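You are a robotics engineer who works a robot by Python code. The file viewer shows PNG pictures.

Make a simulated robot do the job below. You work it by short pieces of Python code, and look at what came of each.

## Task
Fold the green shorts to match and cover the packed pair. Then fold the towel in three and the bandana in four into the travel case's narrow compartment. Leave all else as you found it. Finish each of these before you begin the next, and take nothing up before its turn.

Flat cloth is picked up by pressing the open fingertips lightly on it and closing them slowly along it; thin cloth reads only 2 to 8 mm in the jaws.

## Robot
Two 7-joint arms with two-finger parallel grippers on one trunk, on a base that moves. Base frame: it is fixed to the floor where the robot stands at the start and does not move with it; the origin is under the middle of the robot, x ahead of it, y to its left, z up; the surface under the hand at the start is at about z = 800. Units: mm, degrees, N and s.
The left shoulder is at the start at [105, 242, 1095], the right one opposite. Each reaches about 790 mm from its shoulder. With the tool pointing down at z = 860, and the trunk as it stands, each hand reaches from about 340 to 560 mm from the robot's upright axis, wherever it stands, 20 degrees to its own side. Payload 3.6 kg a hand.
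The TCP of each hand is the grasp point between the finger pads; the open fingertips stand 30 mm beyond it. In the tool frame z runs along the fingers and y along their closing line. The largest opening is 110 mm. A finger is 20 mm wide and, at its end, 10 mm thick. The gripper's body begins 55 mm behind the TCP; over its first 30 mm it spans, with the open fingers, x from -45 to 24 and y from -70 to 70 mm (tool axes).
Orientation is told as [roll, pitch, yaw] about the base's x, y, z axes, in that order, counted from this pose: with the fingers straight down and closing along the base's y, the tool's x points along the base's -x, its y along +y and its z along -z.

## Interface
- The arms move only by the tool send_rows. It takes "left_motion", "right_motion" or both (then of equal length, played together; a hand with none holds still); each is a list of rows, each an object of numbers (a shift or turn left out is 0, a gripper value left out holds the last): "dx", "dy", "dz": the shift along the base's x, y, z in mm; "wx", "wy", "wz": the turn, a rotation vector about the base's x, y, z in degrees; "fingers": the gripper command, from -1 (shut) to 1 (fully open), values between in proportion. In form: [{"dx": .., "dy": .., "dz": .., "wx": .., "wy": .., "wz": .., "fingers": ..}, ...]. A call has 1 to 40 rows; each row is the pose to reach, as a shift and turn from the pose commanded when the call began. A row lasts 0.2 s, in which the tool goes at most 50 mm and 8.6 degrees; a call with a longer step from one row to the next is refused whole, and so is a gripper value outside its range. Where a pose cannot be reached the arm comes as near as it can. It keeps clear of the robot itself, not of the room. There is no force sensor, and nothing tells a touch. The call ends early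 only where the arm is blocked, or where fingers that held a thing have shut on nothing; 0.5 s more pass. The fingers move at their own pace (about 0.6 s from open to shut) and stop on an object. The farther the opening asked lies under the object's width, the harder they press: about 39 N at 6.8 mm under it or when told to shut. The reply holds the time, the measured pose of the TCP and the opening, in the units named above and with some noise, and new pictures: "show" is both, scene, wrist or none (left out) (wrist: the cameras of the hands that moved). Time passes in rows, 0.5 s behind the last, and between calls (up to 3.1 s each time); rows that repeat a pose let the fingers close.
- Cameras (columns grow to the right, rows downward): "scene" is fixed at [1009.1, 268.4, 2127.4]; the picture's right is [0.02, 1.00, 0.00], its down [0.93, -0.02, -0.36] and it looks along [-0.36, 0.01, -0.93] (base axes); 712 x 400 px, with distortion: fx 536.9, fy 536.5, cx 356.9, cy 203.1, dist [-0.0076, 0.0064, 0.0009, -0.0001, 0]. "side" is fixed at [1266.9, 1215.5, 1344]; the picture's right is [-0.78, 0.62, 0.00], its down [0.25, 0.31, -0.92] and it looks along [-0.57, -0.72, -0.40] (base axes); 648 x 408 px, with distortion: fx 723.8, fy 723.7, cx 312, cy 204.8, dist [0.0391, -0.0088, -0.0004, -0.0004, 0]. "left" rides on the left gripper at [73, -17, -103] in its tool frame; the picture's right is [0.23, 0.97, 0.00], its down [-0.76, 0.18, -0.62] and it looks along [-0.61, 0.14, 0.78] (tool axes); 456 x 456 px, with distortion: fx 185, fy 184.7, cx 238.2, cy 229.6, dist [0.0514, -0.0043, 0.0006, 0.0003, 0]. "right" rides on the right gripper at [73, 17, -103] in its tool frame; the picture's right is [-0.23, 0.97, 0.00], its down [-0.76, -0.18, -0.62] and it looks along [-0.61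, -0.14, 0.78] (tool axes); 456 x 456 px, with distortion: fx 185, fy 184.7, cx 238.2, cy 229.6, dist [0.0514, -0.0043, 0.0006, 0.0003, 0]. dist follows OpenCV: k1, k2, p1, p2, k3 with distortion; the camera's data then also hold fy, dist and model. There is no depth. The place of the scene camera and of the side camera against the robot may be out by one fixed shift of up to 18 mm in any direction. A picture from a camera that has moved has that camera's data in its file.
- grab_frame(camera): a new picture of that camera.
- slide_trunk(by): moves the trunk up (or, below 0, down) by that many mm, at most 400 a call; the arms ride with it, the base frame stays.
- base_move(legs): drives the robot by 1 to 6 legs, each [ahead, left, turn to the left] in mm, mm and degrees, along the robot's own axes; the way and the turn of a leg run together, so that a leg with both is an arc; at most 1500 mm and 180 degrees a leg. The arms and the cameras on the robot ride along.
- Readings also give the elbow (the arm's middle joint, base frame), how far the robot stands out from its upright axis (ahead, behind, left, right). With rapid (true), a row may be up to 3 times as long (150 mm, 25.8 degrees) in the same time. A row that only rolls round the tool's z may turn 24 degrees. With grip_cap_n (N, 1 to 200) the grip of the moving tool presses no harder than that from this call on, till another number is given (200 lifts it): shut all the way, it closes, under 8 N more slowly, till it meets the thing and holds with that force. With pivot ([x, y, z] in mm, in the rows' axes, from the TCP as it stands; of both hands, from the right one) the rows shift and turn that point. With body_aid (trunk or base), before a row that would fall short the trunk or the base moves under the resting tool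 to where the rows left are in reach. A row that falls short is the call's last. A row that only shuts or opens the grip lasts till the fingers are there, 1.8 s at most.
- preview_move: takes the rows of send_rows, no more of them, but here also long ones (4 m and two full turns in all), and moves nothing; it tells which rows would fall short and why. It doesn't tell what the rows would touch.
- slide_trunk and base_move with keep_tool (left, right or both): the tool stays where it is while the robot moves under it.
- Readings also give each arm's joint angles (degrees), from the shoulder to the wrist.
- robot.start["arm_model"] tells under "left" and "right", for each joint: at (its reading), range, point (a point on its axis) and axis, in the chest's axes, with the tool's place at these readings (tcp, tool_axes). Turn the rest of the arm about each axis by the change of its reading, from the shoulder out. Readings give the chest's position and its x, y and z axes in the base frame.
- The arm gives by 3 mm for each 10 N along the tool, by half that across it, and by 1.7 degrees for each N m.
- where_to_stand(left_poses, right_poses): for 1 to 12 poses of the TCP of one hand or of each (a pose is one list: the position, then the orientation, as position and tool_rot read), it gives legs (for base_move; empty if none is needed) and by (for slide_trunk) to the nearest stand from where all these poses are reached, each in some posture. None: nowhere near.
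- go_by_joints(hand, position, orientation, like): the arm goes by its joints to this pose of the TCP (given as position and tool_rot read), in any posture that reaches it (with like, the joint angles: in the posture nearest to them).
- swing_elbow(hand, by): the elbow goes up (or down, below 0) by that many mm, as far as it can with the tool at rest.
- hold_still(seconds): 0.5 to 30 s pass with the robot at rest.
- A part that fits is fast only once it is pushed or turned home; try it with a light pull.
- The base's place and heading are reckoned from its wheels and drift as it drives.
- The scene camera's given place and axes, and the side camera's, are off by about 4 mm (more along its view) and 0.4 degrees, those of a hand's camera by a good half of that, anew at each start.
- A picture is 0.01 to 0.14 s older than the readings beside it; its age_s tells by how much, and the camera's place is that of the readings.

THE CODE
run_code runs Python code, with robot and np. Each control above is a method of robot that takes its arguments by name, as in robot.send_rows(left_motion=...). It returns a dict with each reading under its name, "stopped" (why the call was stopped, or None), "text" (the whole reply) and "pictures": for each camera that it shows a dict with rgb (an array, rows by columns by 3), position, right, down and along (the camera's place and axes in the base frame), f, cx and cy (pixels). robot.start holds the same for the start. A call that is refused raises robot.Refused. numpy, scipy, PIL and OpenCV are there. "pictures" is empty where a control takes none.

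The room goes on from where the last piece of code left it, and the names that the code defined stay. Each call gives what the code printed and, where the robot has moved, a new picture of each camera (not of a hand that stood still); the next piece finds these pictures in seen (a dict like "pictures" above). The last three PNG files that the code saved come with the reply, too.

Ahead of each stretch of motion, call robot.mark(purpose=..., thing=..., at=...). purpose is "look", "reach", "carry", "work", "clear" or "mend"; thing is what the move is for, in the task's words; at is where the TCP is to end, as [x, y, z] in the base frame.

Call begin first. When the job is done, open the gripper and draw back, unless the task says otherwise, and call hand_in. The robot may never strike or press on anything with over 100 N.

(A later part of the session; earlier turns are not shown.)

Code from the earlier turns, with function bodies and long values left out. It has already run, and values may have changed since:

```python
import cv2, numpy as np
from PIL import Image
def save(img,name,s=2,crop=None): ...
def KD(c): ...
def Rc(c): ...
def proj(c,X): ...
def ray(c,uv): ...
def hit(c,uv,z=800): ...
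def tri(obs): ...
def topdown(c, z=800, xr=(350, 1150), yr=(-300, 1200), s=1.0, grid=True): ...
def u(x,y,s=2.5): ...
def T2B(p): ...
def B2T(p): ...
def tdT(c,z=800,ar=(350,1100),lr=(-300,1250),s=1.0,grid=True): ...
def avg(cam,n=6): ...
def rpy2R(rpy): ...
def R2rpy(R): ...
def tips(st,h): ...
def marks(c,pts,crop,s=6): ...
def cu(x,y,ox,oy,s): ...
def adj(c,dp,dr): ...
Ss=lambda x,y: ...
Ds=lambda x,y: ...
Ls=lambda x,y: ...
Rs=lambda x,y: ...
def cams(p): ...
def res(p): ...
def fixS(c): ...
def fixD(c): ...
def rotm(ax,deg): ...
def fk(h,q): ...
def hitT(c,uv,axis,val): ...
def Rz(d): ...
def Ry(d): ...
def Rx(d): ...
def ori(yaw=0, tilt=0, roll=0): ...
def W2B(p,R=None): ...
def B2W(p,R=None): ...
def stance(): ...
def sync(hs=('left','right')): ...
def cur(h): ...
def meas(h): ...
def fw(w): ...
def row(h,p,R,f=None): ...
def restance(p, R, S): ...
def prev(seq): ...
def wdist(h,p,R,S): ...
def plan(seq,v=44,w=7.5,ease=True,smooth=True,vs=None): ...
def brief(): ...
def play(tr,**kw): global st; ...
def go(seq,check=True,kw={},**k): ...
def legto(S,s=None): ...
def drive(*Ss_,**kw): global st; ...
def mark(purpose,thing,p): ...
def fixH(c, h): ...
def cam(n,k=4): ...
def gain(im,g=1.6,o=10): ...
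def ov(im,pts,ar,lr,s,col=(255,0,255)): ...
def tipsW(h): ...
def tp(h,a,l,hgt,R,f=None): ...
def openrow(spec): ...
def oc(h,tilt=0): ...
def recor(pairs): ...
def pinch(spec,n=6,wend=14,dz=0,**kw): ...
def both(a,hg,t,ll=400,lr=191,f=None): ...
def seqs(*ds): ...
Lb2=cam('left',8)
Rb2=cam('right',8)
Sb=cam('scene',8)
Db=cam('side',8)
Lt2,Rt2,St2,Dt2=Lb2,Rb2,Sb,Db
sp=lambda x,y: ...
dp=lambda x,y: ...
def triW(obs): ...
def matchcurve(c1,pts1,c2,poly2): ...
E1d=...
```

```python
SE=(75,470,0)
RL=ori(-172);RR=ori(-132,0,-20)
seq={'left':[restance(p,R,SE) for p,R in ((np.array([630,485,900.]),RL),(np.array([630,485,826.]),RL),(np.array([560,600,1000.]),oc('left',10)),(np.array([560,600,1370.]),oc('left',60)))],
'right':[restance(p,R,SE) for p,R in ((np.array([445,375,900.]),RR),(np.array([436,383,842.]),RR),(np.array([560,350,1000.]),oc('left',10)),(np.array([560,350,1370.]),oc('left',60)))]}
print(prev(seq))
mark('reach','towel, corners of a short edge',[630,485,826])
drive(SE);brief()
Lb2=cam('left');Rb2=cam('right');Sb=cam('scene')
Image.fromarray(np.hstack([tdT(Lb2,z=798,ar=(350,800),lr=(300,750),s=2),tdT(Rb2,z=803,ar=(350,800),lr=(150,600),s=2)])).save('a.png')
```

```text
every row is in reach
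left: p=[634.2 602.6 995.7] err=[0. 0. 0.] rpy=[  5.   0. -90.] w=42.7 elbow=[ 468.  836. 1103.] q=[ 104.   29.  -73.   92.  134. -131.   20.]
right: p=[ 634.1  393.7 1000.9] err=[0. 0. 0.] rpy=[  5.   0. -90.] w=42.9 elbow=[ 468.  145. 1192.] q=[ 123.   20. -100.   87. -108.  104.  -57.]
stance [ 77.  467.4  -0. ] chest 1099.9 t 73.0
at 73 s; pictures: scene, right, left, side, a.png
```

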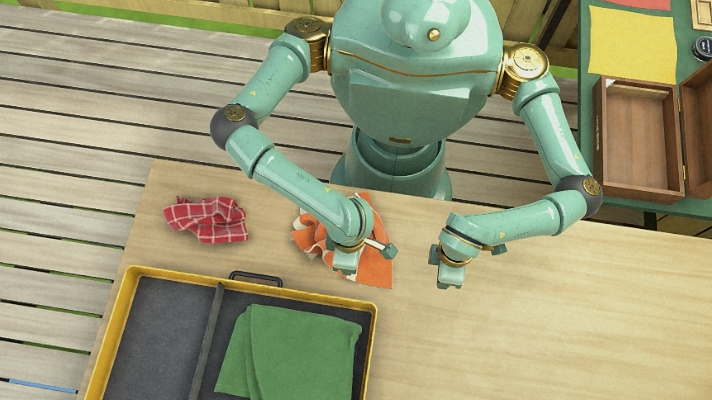

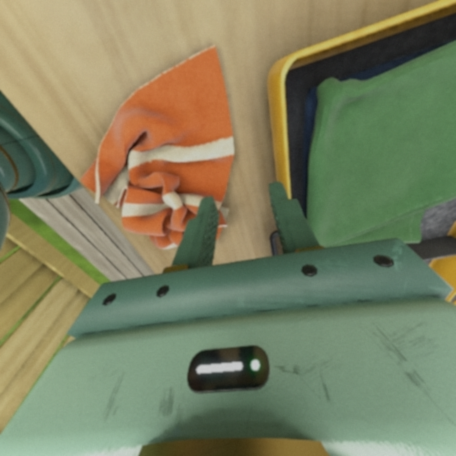

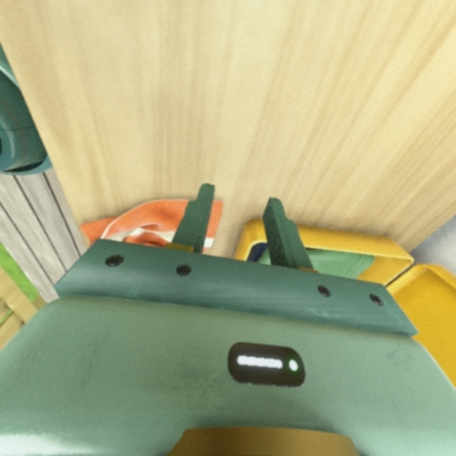

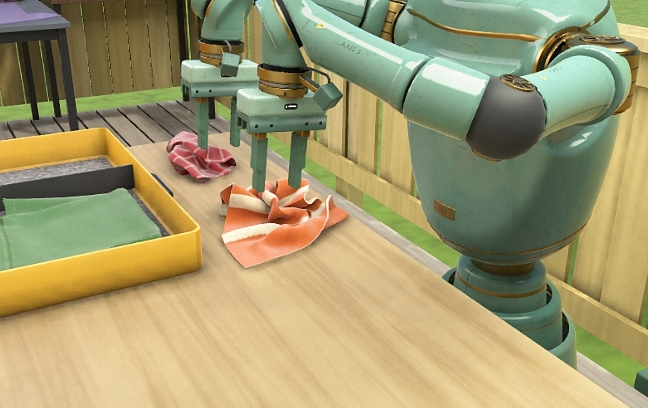

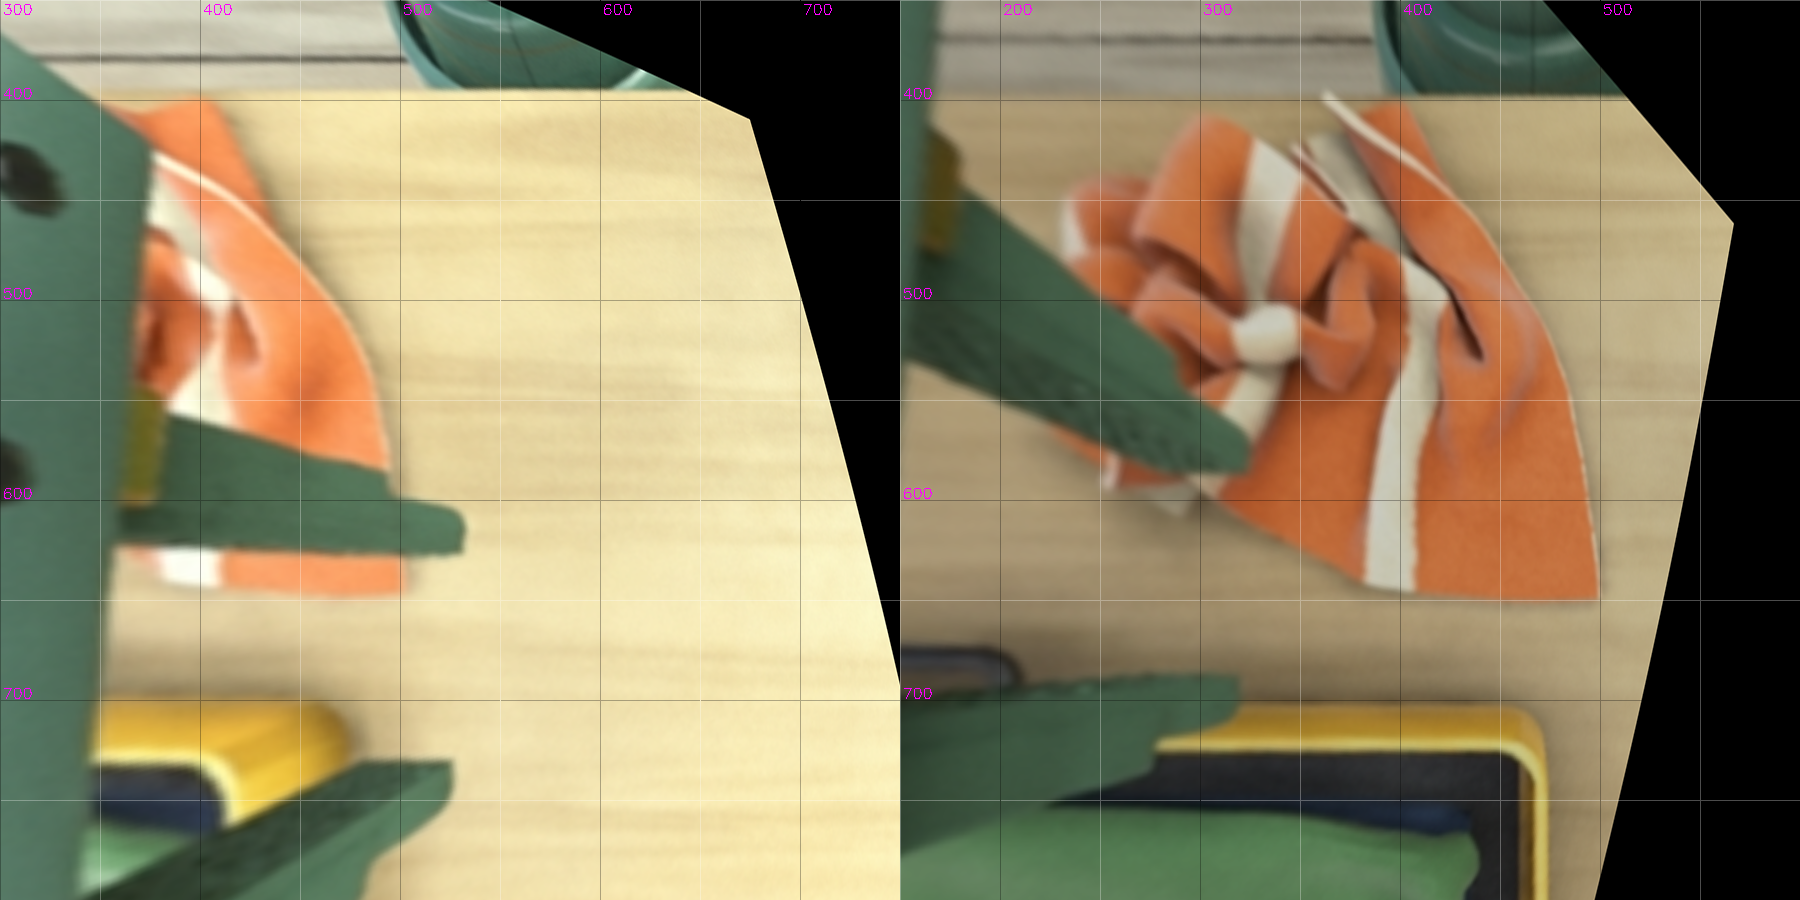

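```python
zt=RR[:,2];tipB=np.array([435,384,837.])+21*zt+4*np.array([-.74,.67,0])+np.array([0,0,1.5])
pB=tipB-30*zt
ok=go({'left':[([632,520,925],ori(-150),fw(38)),([631,484,858],RL,fw(38))],'right':[([500,375,950],ori(-120,0,-14),fw(36)),(pB-45*zt,RR,fw(36))]});brief()
Lb2=cam('left');Rb2=cam('right');Db=cam('side')
ar=(560,720);lr=(400,580);a=ov(tdT(Lb2,z=798,ar=ar,lr=lr,s=4),tipsW('left'),ar,lr,4)
Image.fromarray(a).save('a.png')
Image.fromarray(marks(Rb2,[T2B(x) for x in ([425,373,837.5],[445,395,838.5],[457,416,837.5],[404,403,805])],(130,90,350,270),5)).save('b.png')
save(Db['rgb'],'c.png',5,(180,110,400,290))
```

```text
left: p=[631.3 483.2 858.2] err=[ 0.3 -0.8  0.2] rpy=[   0.    0. -172.] w=39.7 elbow=[471. 713. 975.] q=[  78.    5.  -60.   77.  110. -138.  -59.]
right: p=[445.9 374.  889.4] err=[ 0.1 -0.3  0.2] rpy=[ -20.    0. -132.] w=37.0 elbow=[ 438.   47. 1079.] q=[ 100.   40.  -92.  125. -105.   92.    7.]
stance [ 77.  467.4  -0.1] chest 1100.0 t 75.8
at 76 s; pictures: scene, right, left, side, a.png, b.png, c.png
```

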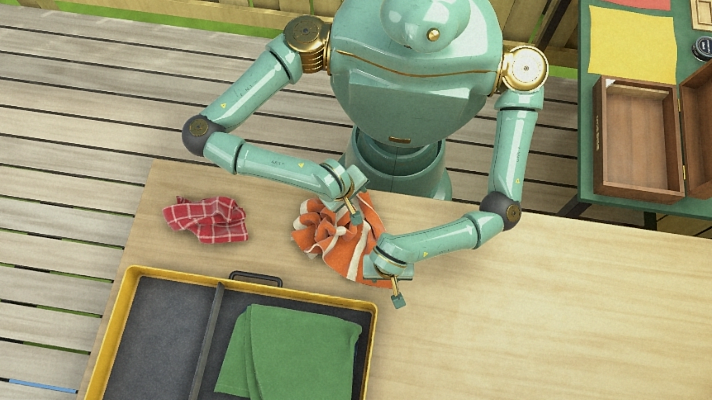

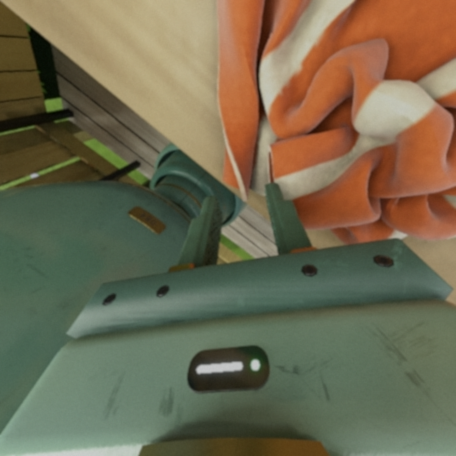

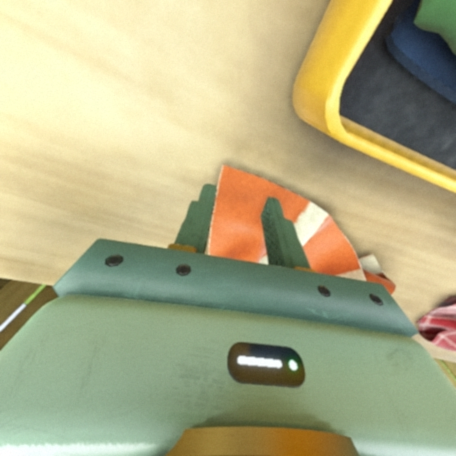

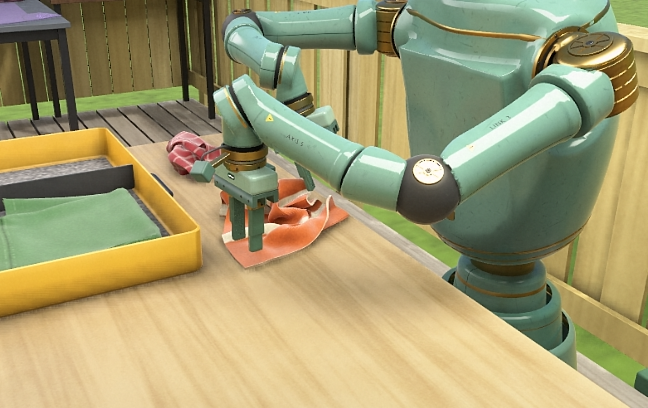

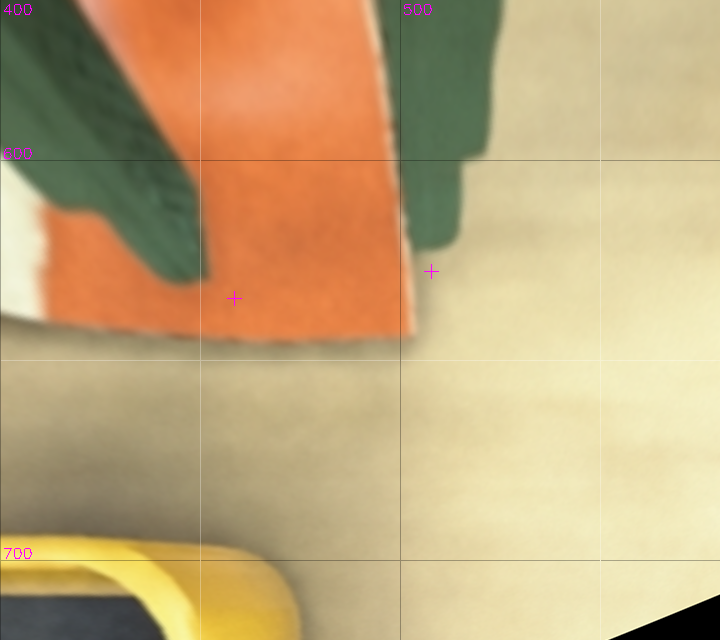

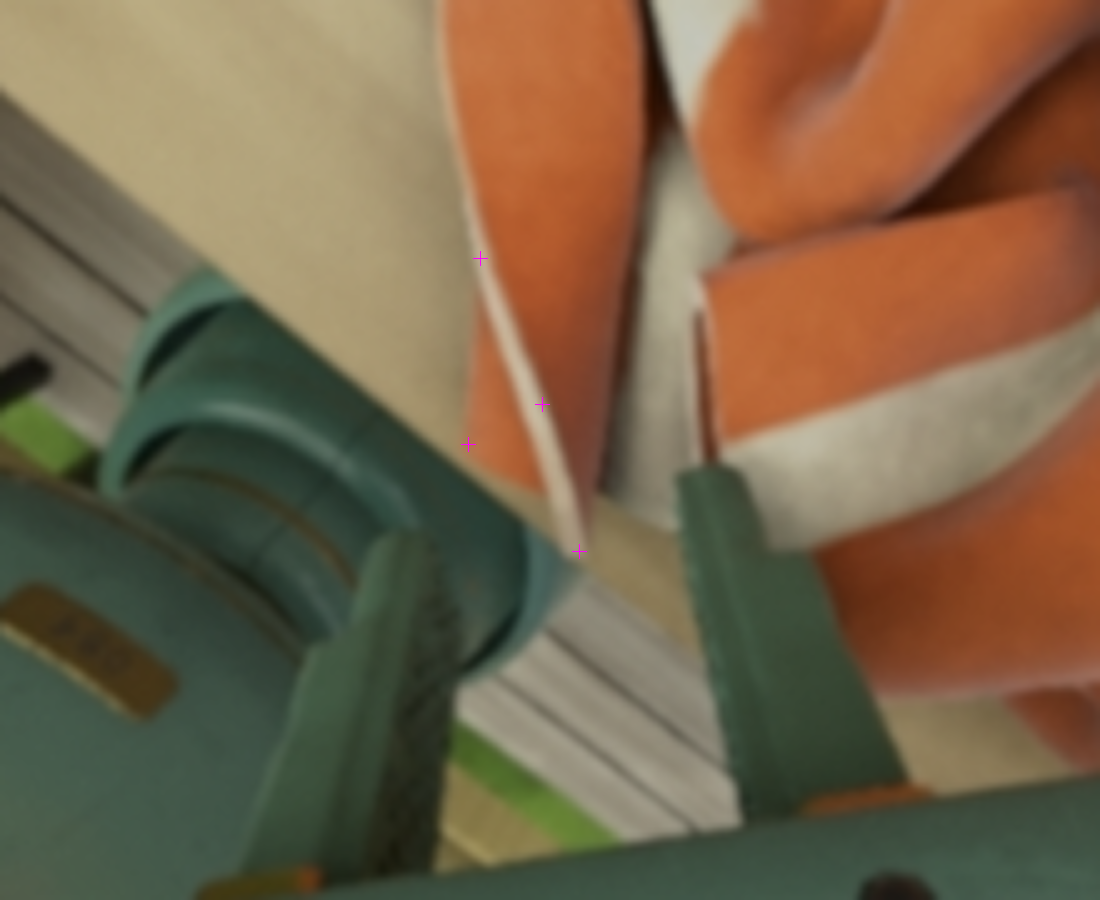

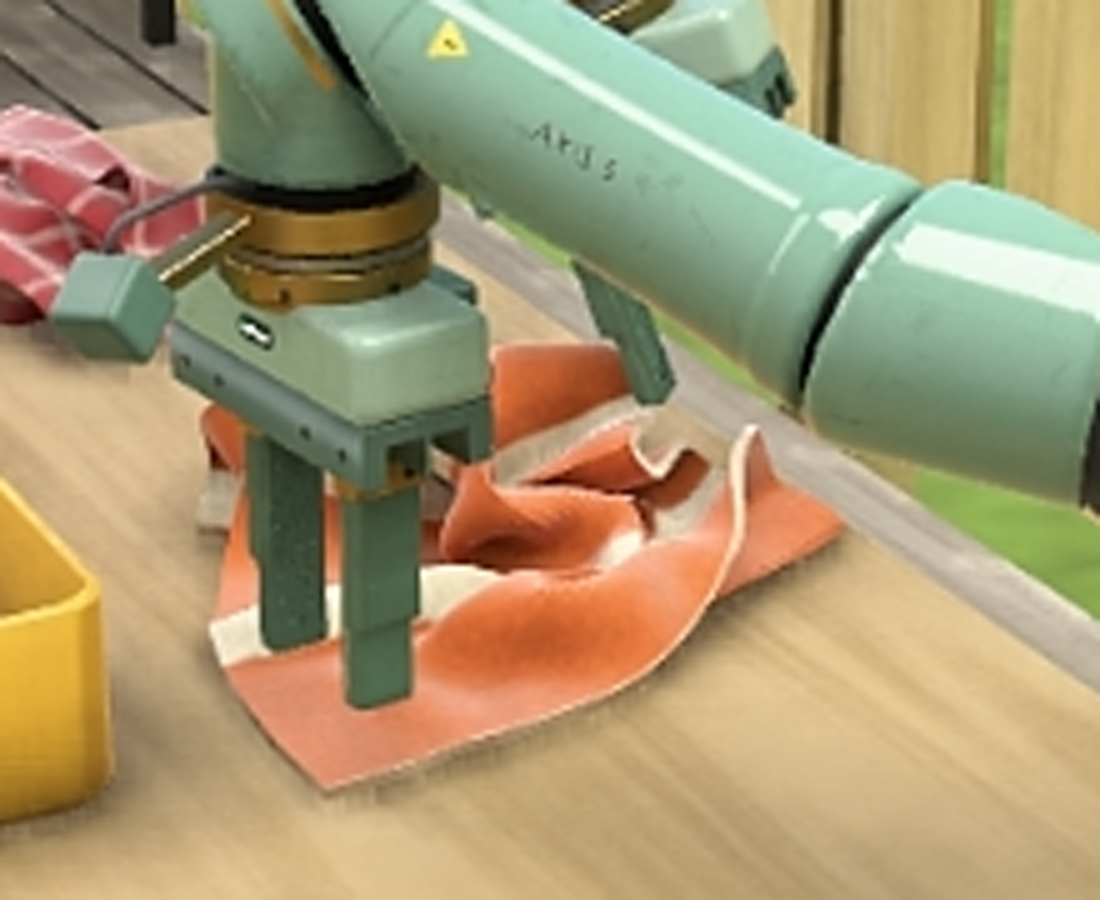

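```python
ok=go({'left':[([627,485.5,824],RL)],'right':[(pB,RR)]},v=15);brief()
Lb2=cam('left');Rb2=cam('right')
save(Lb2['rgb'],'a.png',5,(150,130,330,270));save(gain(Rb2['rgb'],1.3),'b.png',5,(150,110,330,270))
```

```text
left: p=[626.7 484.2 828.2] err=[-0.3 -1.3  4.2] rpy=[   1.    0. -172.] w=35.8 elbow=[460. 715. 953.] q=[  74.    5.  -60.   78.  104. -134.  -63.]
right: p=[434.  384.1 847.9] err=[-0.3 -0.5  0.9] rpy=[ -20.    0. -132.] w=36.8 elbow=[ 440.   55. 1054.] q=[  95.   38.  -95.  125. -111.   87.   11.]
stance [ 76.9 467.4  -0.1] chest 1100.2 t 77.4
at 77 s; pictures: scene, right, left, side, a.png, b.png
```

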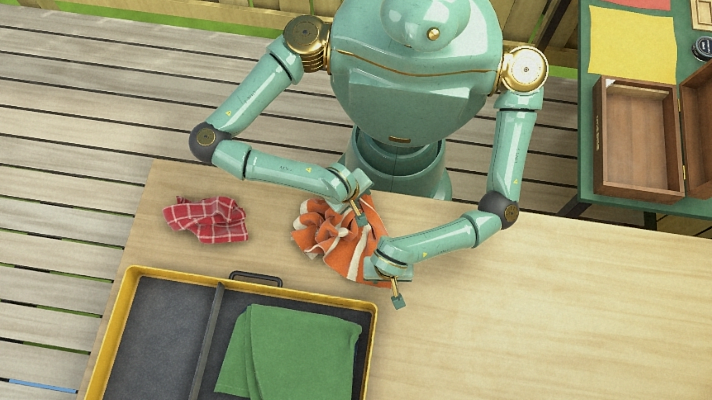

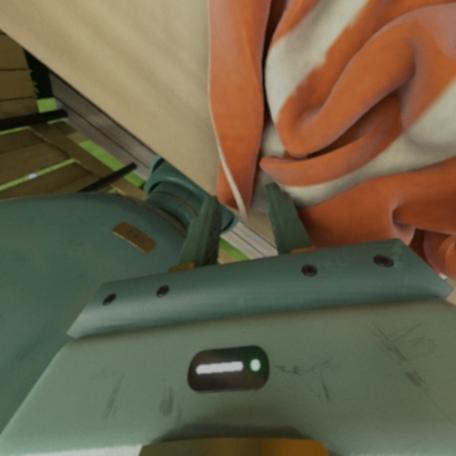

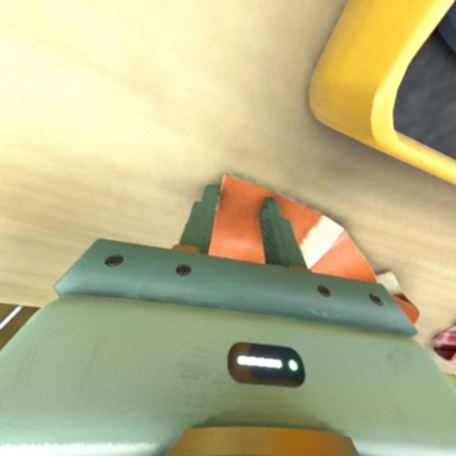

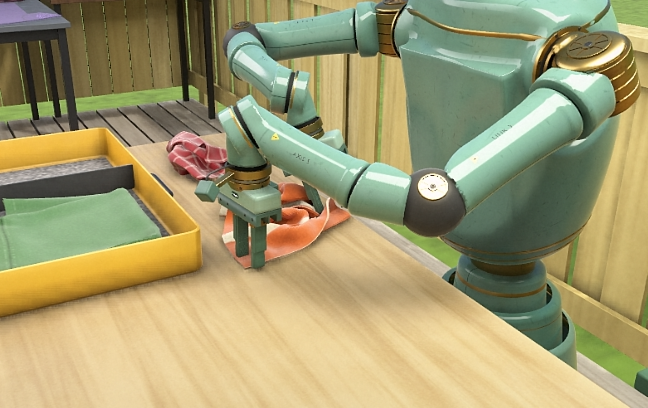

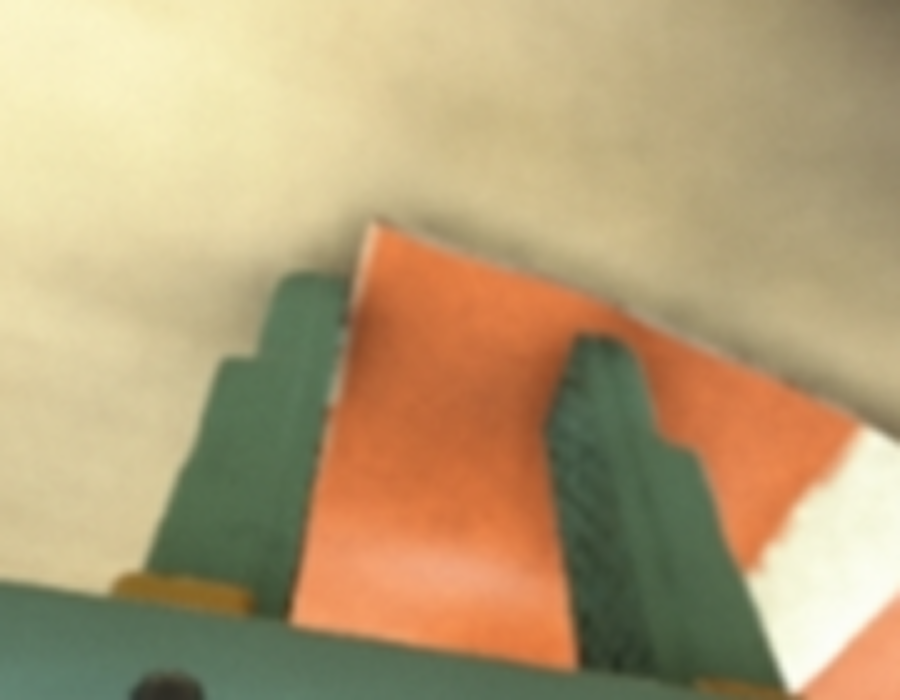

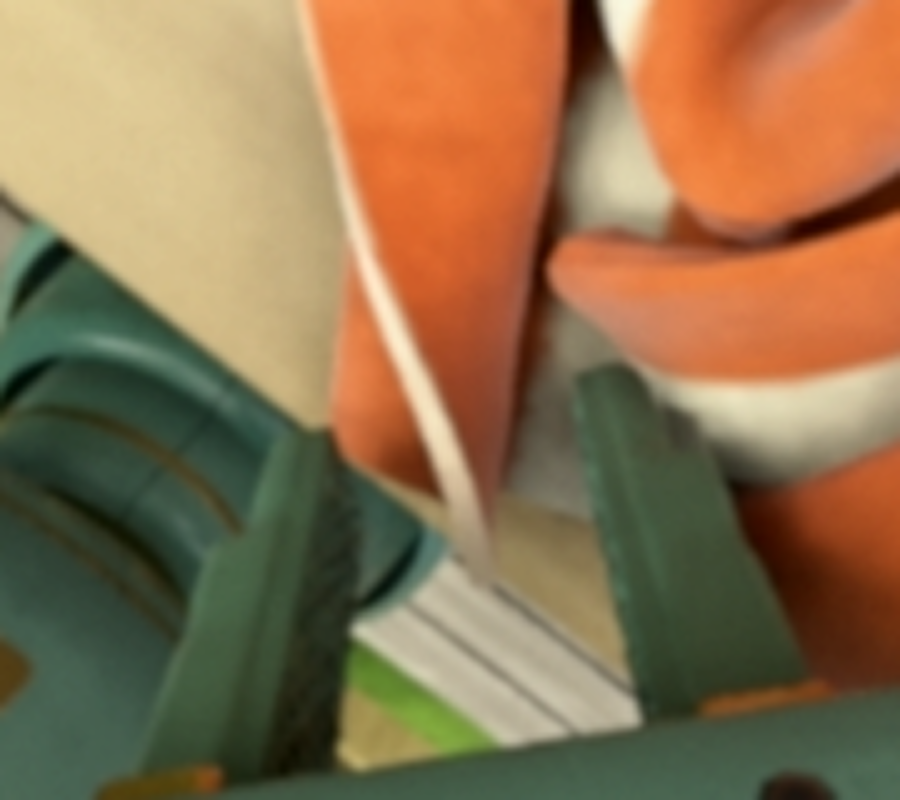

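```python
mark('work','towel: pinch both corners',[628,476,826])
pinch({'left':10,'right':0},n=5,wend=14,dz=1.2);brief()
Lb2=cam('left');Rb2=cam('right')
save(Lb2['rgb'],'a.png',5,(150,130,330,270));save(gain(Rb2['rgb'],1.3),'b.png',5,(150,110,330,270))
```

```text
left: p=[628.5 475.6 828.5] err=[0.1 0.  3.3] rpy=[   0.    0. -172.] w=4.2 elbow=[462. 705. 956.] q=[  75.    4.  -60.   76.  103. -134.  -64.]
right: p=[434.  384.4 848. ] err=[-0.3 -0.2 -0.2] rpy=[ -20.   -0. -132.] w=3.5 elbow=[ 441.   56. 1054.] q=[  95.   38.  -95.  125. -111.   87.   11.]
stance [ 77.  467.4  -0.1] chest 1100.0 t 79.2
at 79 s; pictures: scene, right, left, side, a.png, b.png
```

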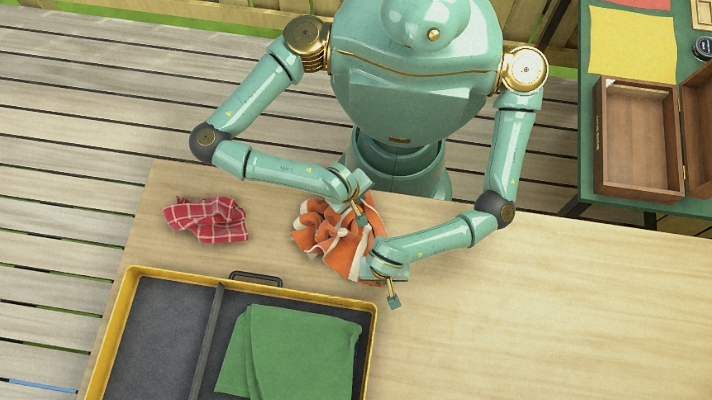

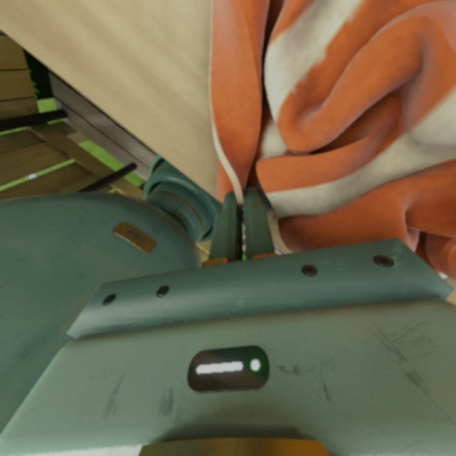

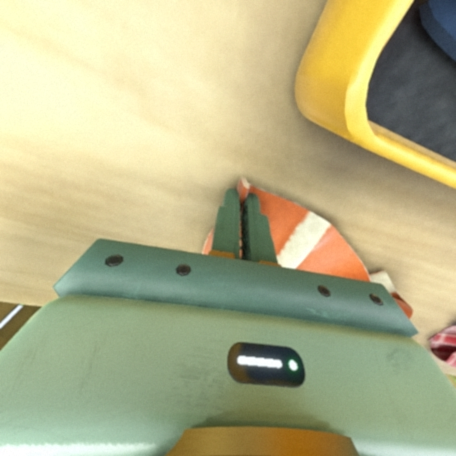

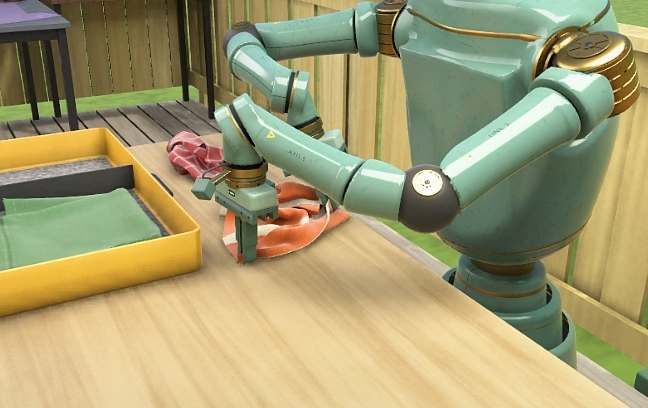

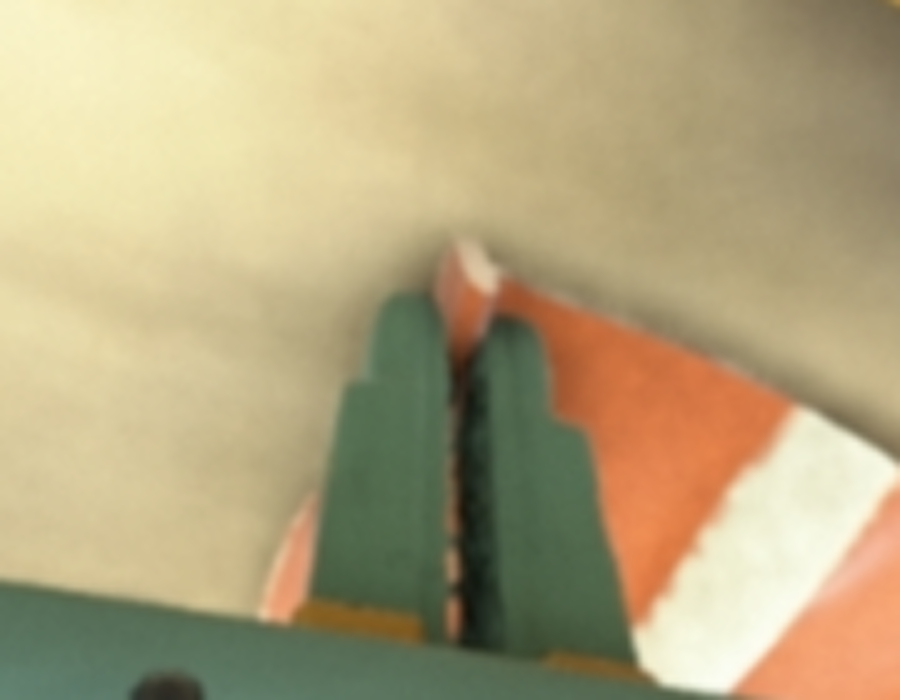

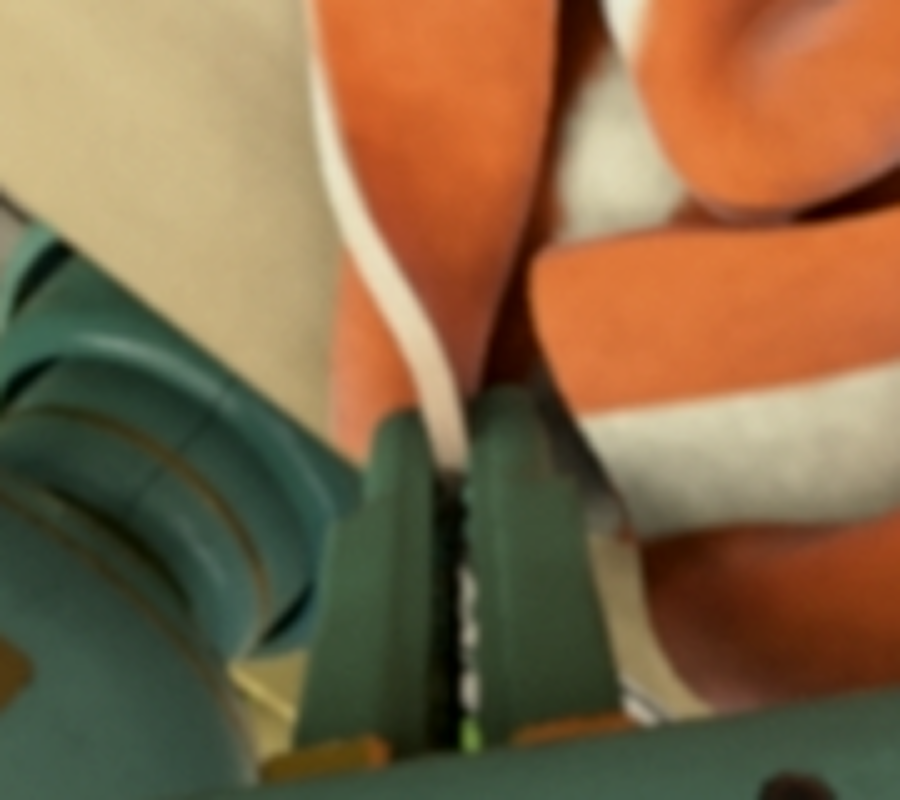

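```python
mark('carry','towel: lift and spread',[560,625,1370])
ok=go({'left':[([615,505,900],ori(-155)),([570,580,1030],oc('left',10)),([560,612,1200],oc('left',35)),([560,625,1360],oc('left',55))],
       'right':[([450,368,915],ori(-122,0,-10)),([530,348,1036],oc('right',10)),([560,372,1206],oc('right',35)),([560,385,1366],oc('right',55))]},v=40);brief()
Sb=cam('scene',1);Db=cam('side',1)
save(Db['rgb'],'a.png',3,(150,0,520,330));save(Sb['rgb'],'b.png',4,(250,100,520,330))
```

```text
left: p=[ 560.7  624.8 1360.4] err=[ 0.7 -0.2  0.4] rpy=[ 55.   0. -90.] w=3.8 elbow=[ 385.  849. 1289.] q=[ 145.   31.  -64.   96.  134. -140.   25.]
right: p=[ 560.4  384.4 1366.1] err=[ 0.4 -0.6  0.1] rpy=[ 55.   0. -90.] w=3.5 elbow=[ 343.  132. 1346.] q=[ 161.   23.  -86.   89. -127.  116.  -62.]
stance [ 76.9 467.4  -0.1] chest 1099.4 t 84.0
at 84 s; pictures: scene, right, left, side, a.png, b.png
```

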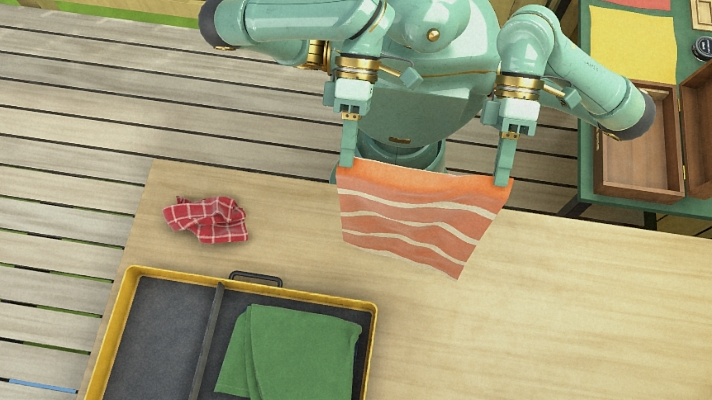

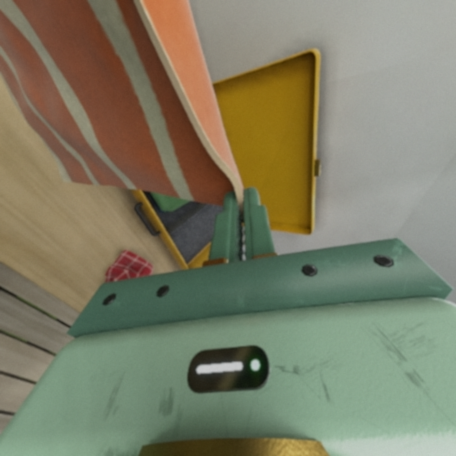

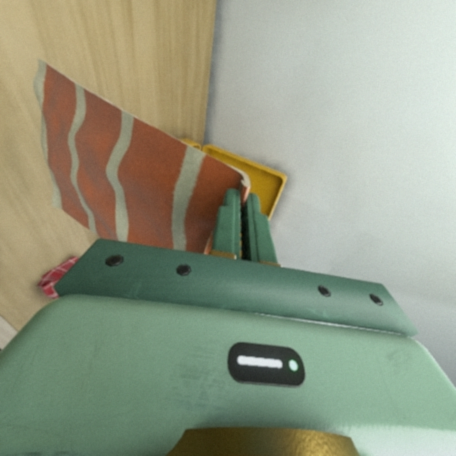

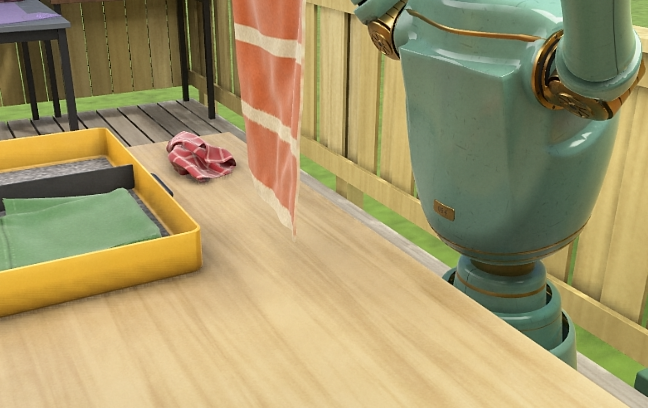

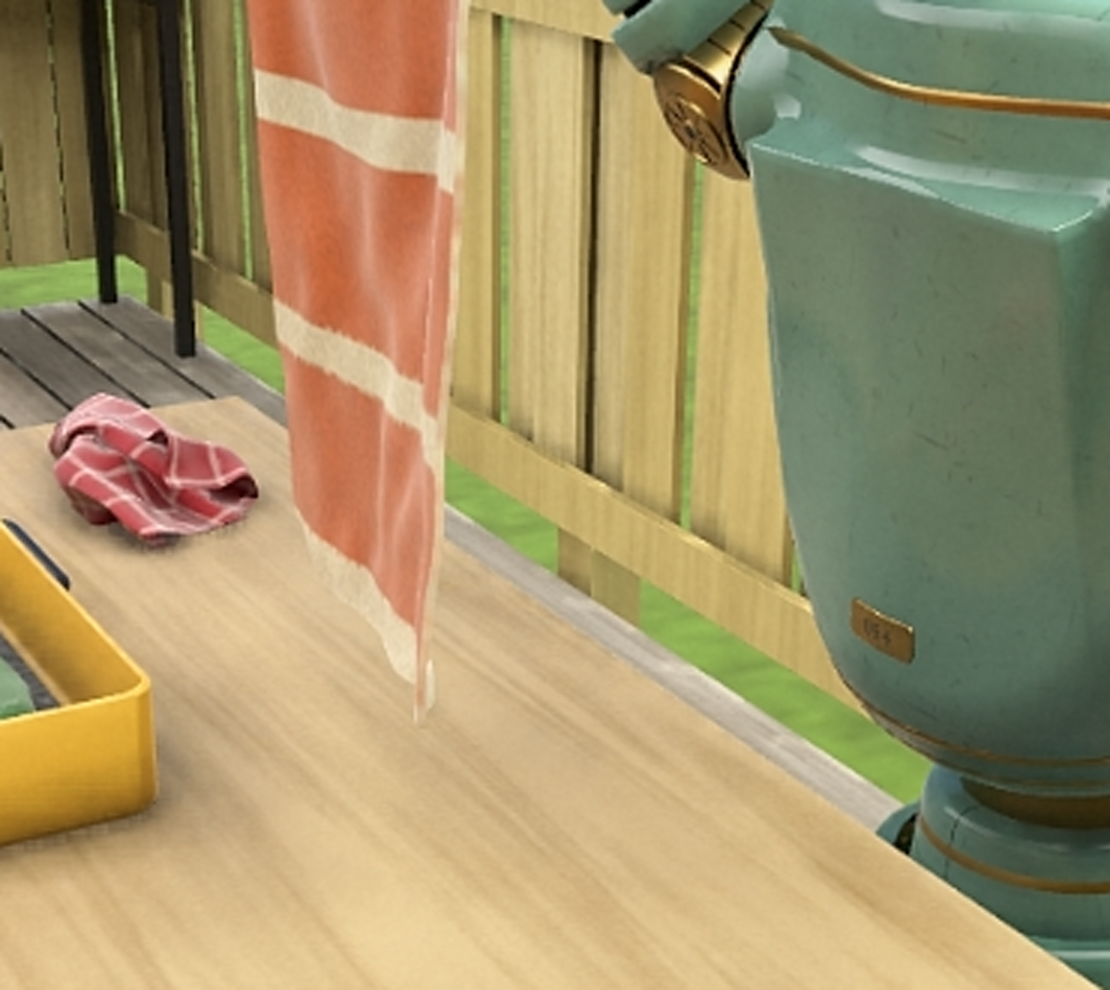

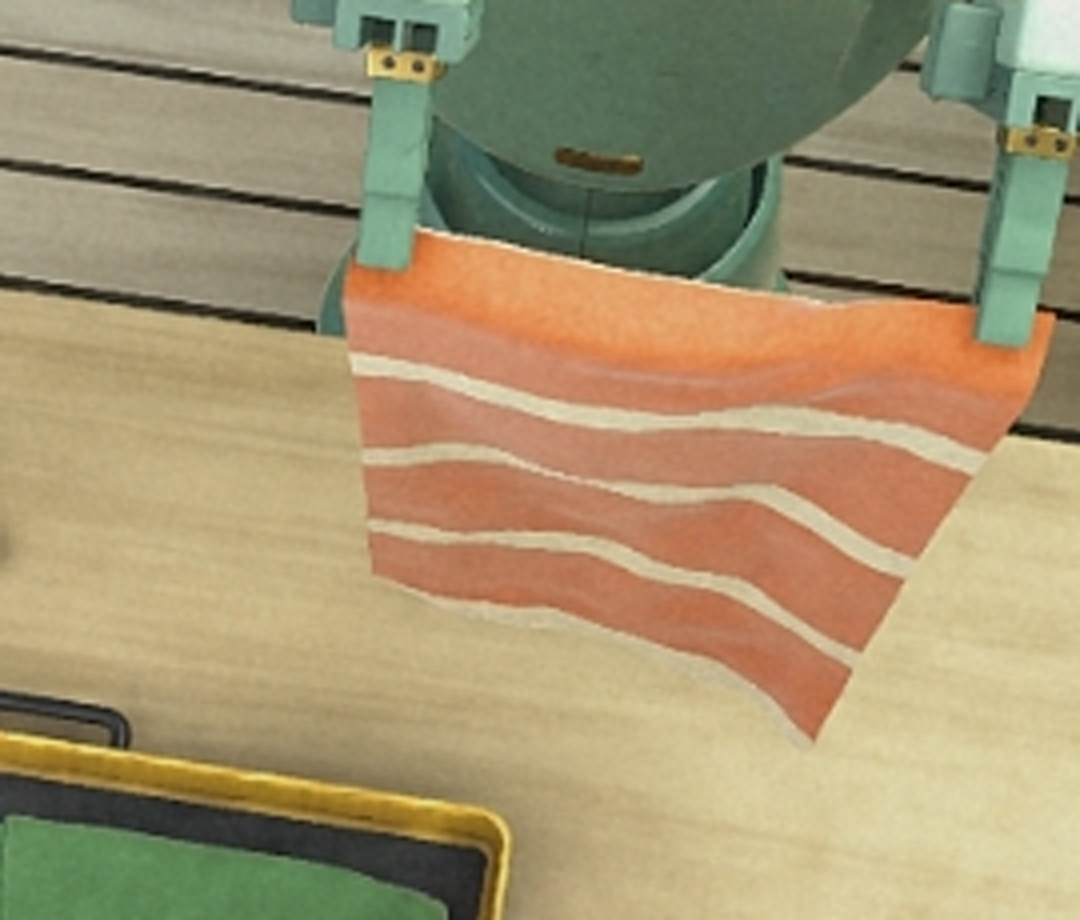

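```python
Sb=cam('scene',2);Db=cam('side',2)
save(Db['rgb'],'a.png',5,(200,20,340,260));save(Sb['rgb'],'b.png',6,(320,140,530,300))
```

```text
at 87 s; pictures: a.png, b.png
```

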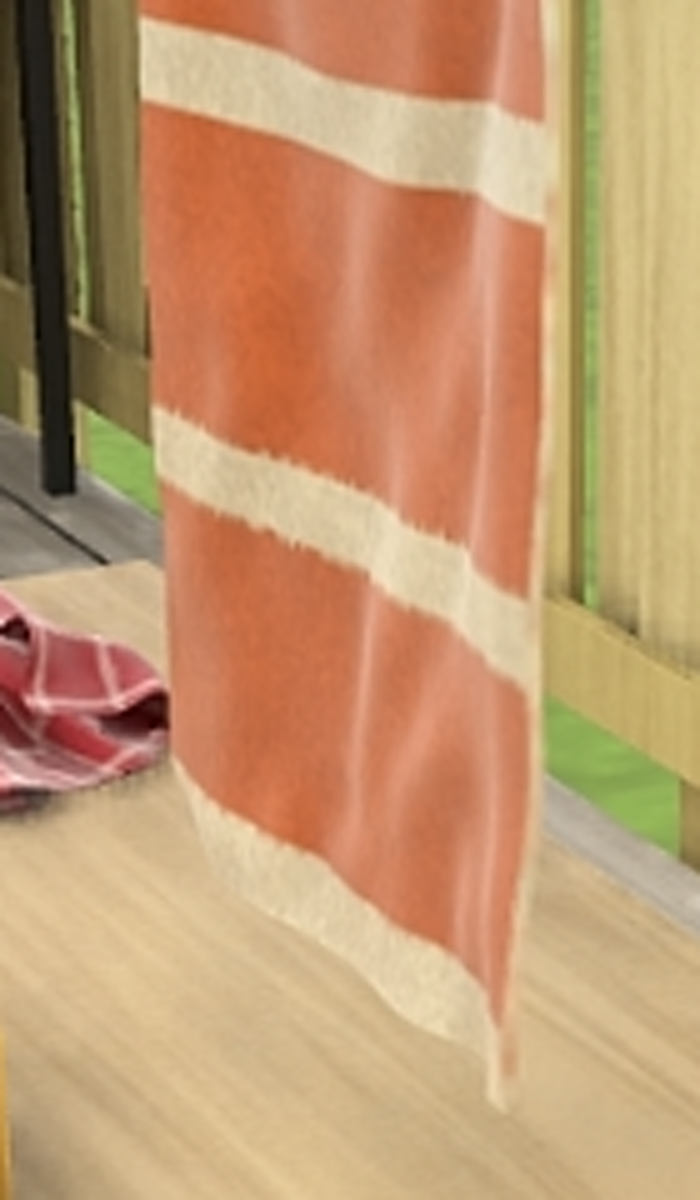

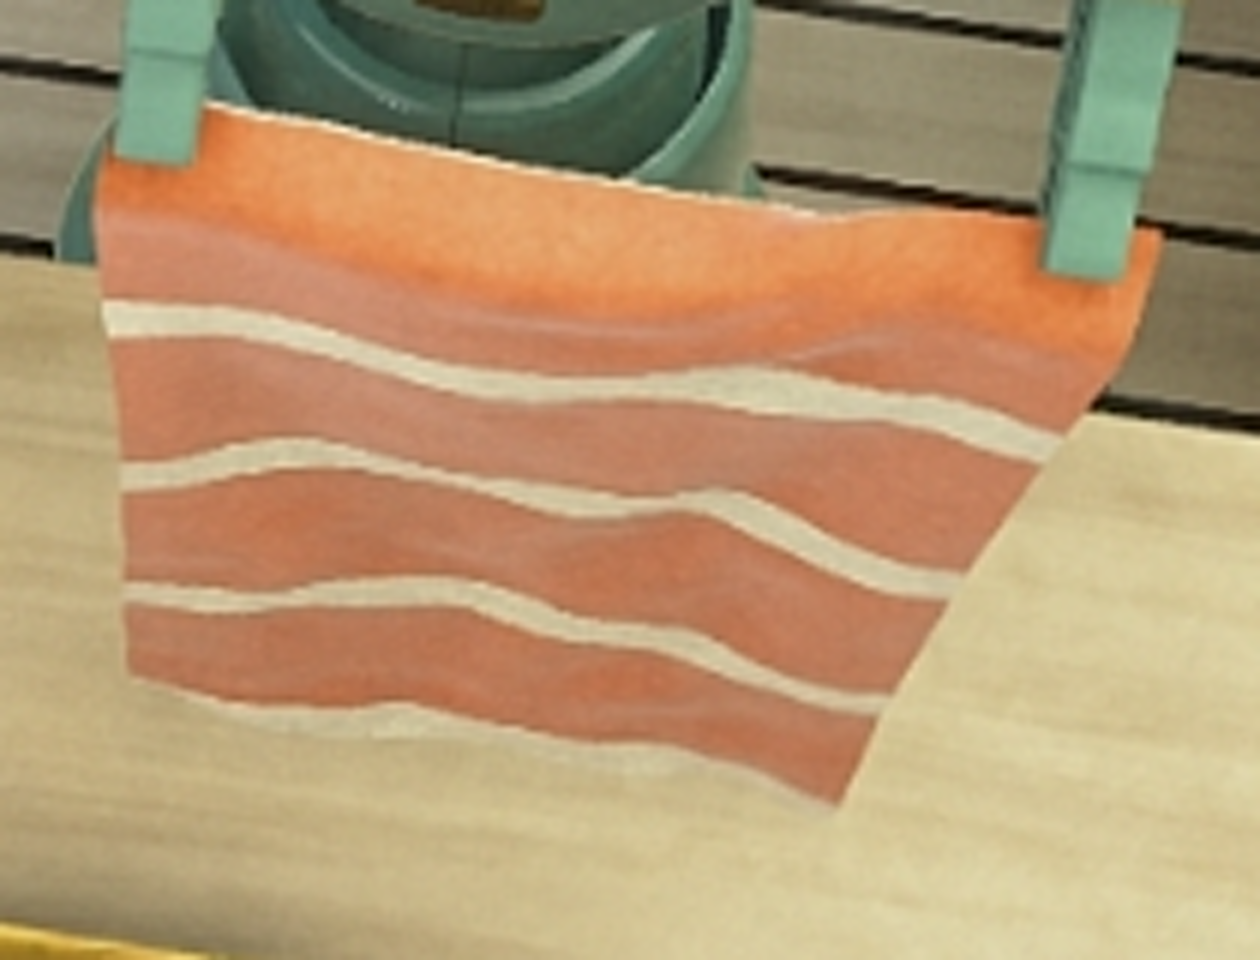

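```python
s2=lambda x,y:cu(x,y,320,140,6);d2=lambda x,y:cu(x,y,200,20,5)
for n,a,b in (('L corner',(836,818),(503,1112)),('L s3 lo',(882,712),(535,695)),('L s3 up',(893,695),(537,600)),('L s2 lo',(948,598),(548,225)),('L s2 up',(965,575),(548,122)),('R s4 up',(128,672),(172,758)),('R s3 lo',(126,603),(160,480)),('R s2 lo',(122,492),(142,100))):
    print(n,triW([(Sb,s2(*a)),(Db,d2(*b))]))
print(tipsW('left'),tipsW('right'))
SF=(130,640,0)
seq={}
for h,l in (('left',800),('right',559)):
    seq[h]=[]
    for a,hg,t in ((800,550,58),(860,540,62),(870,480,62),(700,330,45),(500,150,10),(470,100,0),(560,120,0),(680,20,0)):
        p,R,_=tp(h,a,l,hg,oc(h,t));seq[h].append(restance(p,R,SF));print(h,wdist(h,p,R,SF))
print(prev(seq))
```

```text
L corner (array([623.6, 643.1, 904.2]), [4.0, 4.0])
L s3 lo (array([ 612.2,  637.7, 1019.3]), [2.4, 2.4])
L s3 up (array([ 612.2,  637. , 1044.5]), [1.3, 1.3])
L s2 lo (array([ 607.6,  634.7, 1140.5]), [1.4, 1.4])
L s2 up (array([ 607.7,  634.6, 1165.7]), [1.2, 1.2])
R s4 up (array([606.9, 367.5, 911.8]), [1.0, 1.0])
R s3 lo (array([ 607.8,  369.2, 1007.6]), [0.4, 0.4])
R s2 lo (array([ 607.9,  370.4, 1128.7]), [0.8, 0.8])
[array([ 581.26872028,  624.86620334, 1337.46887042]), array([ 589.22347123,  624.82391619, 1348.74540132])] [array([ 581.01928072,  384.52367521, 1343.32733185]), array([ 588.78175963,  384.56146598, 1354.37235303])]
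left (532, array([ 483.,  160., 1462.]))
left (555, array([ 536.,  160., 1438.]))
left (529, array([ 546.,  160., 1378.]))
left (368, array([ 414.,  160., 1281.]))
left (248, array([ 332.,  160., 1162.]))
left (248, array([ 340.,  160., 1115.]))
left (336, array([ 430.,  160., 1135.]))
left (455, array([ 550.,  160., 1035.]))
right (554, array([ 483.,  -81., 1468.]))
right (576, array([ 536.,  -81., 1444.]))
right (550, array([ 546.,  -81., 1384.]))
right (396, array([ 414.,  -81., 1287.]))
right (286, array([ 332.,  -81., 1168.]))
right (284, array([ 340.,  -81., 1121.]))
right (364, array([ 430.,  -81., 1141.]))
right (474, array([ 550.,  -81., 1041.]))
every row is in reach
at 88 s; pictures: scene, side
```

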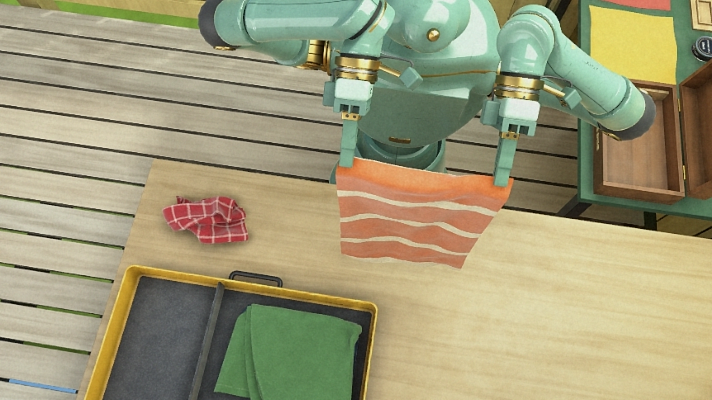

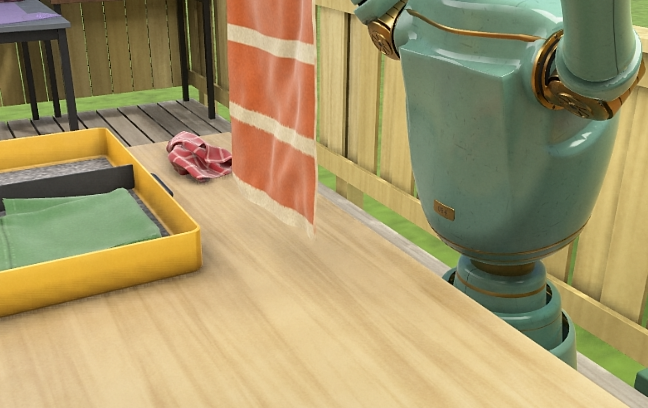

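```python
mark('carry','towel: lay it out flat',[490,800,1020])
drive(SF)
LL,LR=801,558
def bt(a,hg,t,f=None,da=0,dh=-11): return {'left':tp('left',a+da,LL,hg+dh,oc('left',t),f),'right':tp('right',a,LR,hg,oc('right',t),f)}
ok=go(seqs(bt(780,535,60),bt(862,500,62)),v=30)
if ok: ok=go(seqs(bt(858,470,61),bt(815,438,57),bt(740,385,48),bt(620,292,30),bt(530,222,15),bt(490,200,8)),v=32)
brief()
Sb=cam('scene',2);Db=cam('side',2)
save(Db['rgb'],'a.png',3,(100,50,560,408));Image.fromarray(tdT(Sb,z=803,ar=(380,950),lr=(420,920),s=1.8)).save('b.png')
```

```text
left: p=[ 485.2  801.8 1014.1] err=[-0.7  0.8  0.4] rpy=[  8.   0. -90.] w=3.8 elbow=[ 469. 1087. 1154.] q=[ 116.   44.  -76.  140.  147. -122.   49.]
right: p=[ 485.7  557.7 1030.7] err=[-0.1 -0.3 -0. ] rpy=[  8.   0. -90.] w=3.5 elbow=[ 502.  272. 1197.] q=[ 124.   30.  -81.  132. -110.  115.  -24.]
stance [130.9 647.5   0.2] chest 1099.2 t 96.6
at 97 s; pictures: scene, right, left, side, a.png, b.png
```

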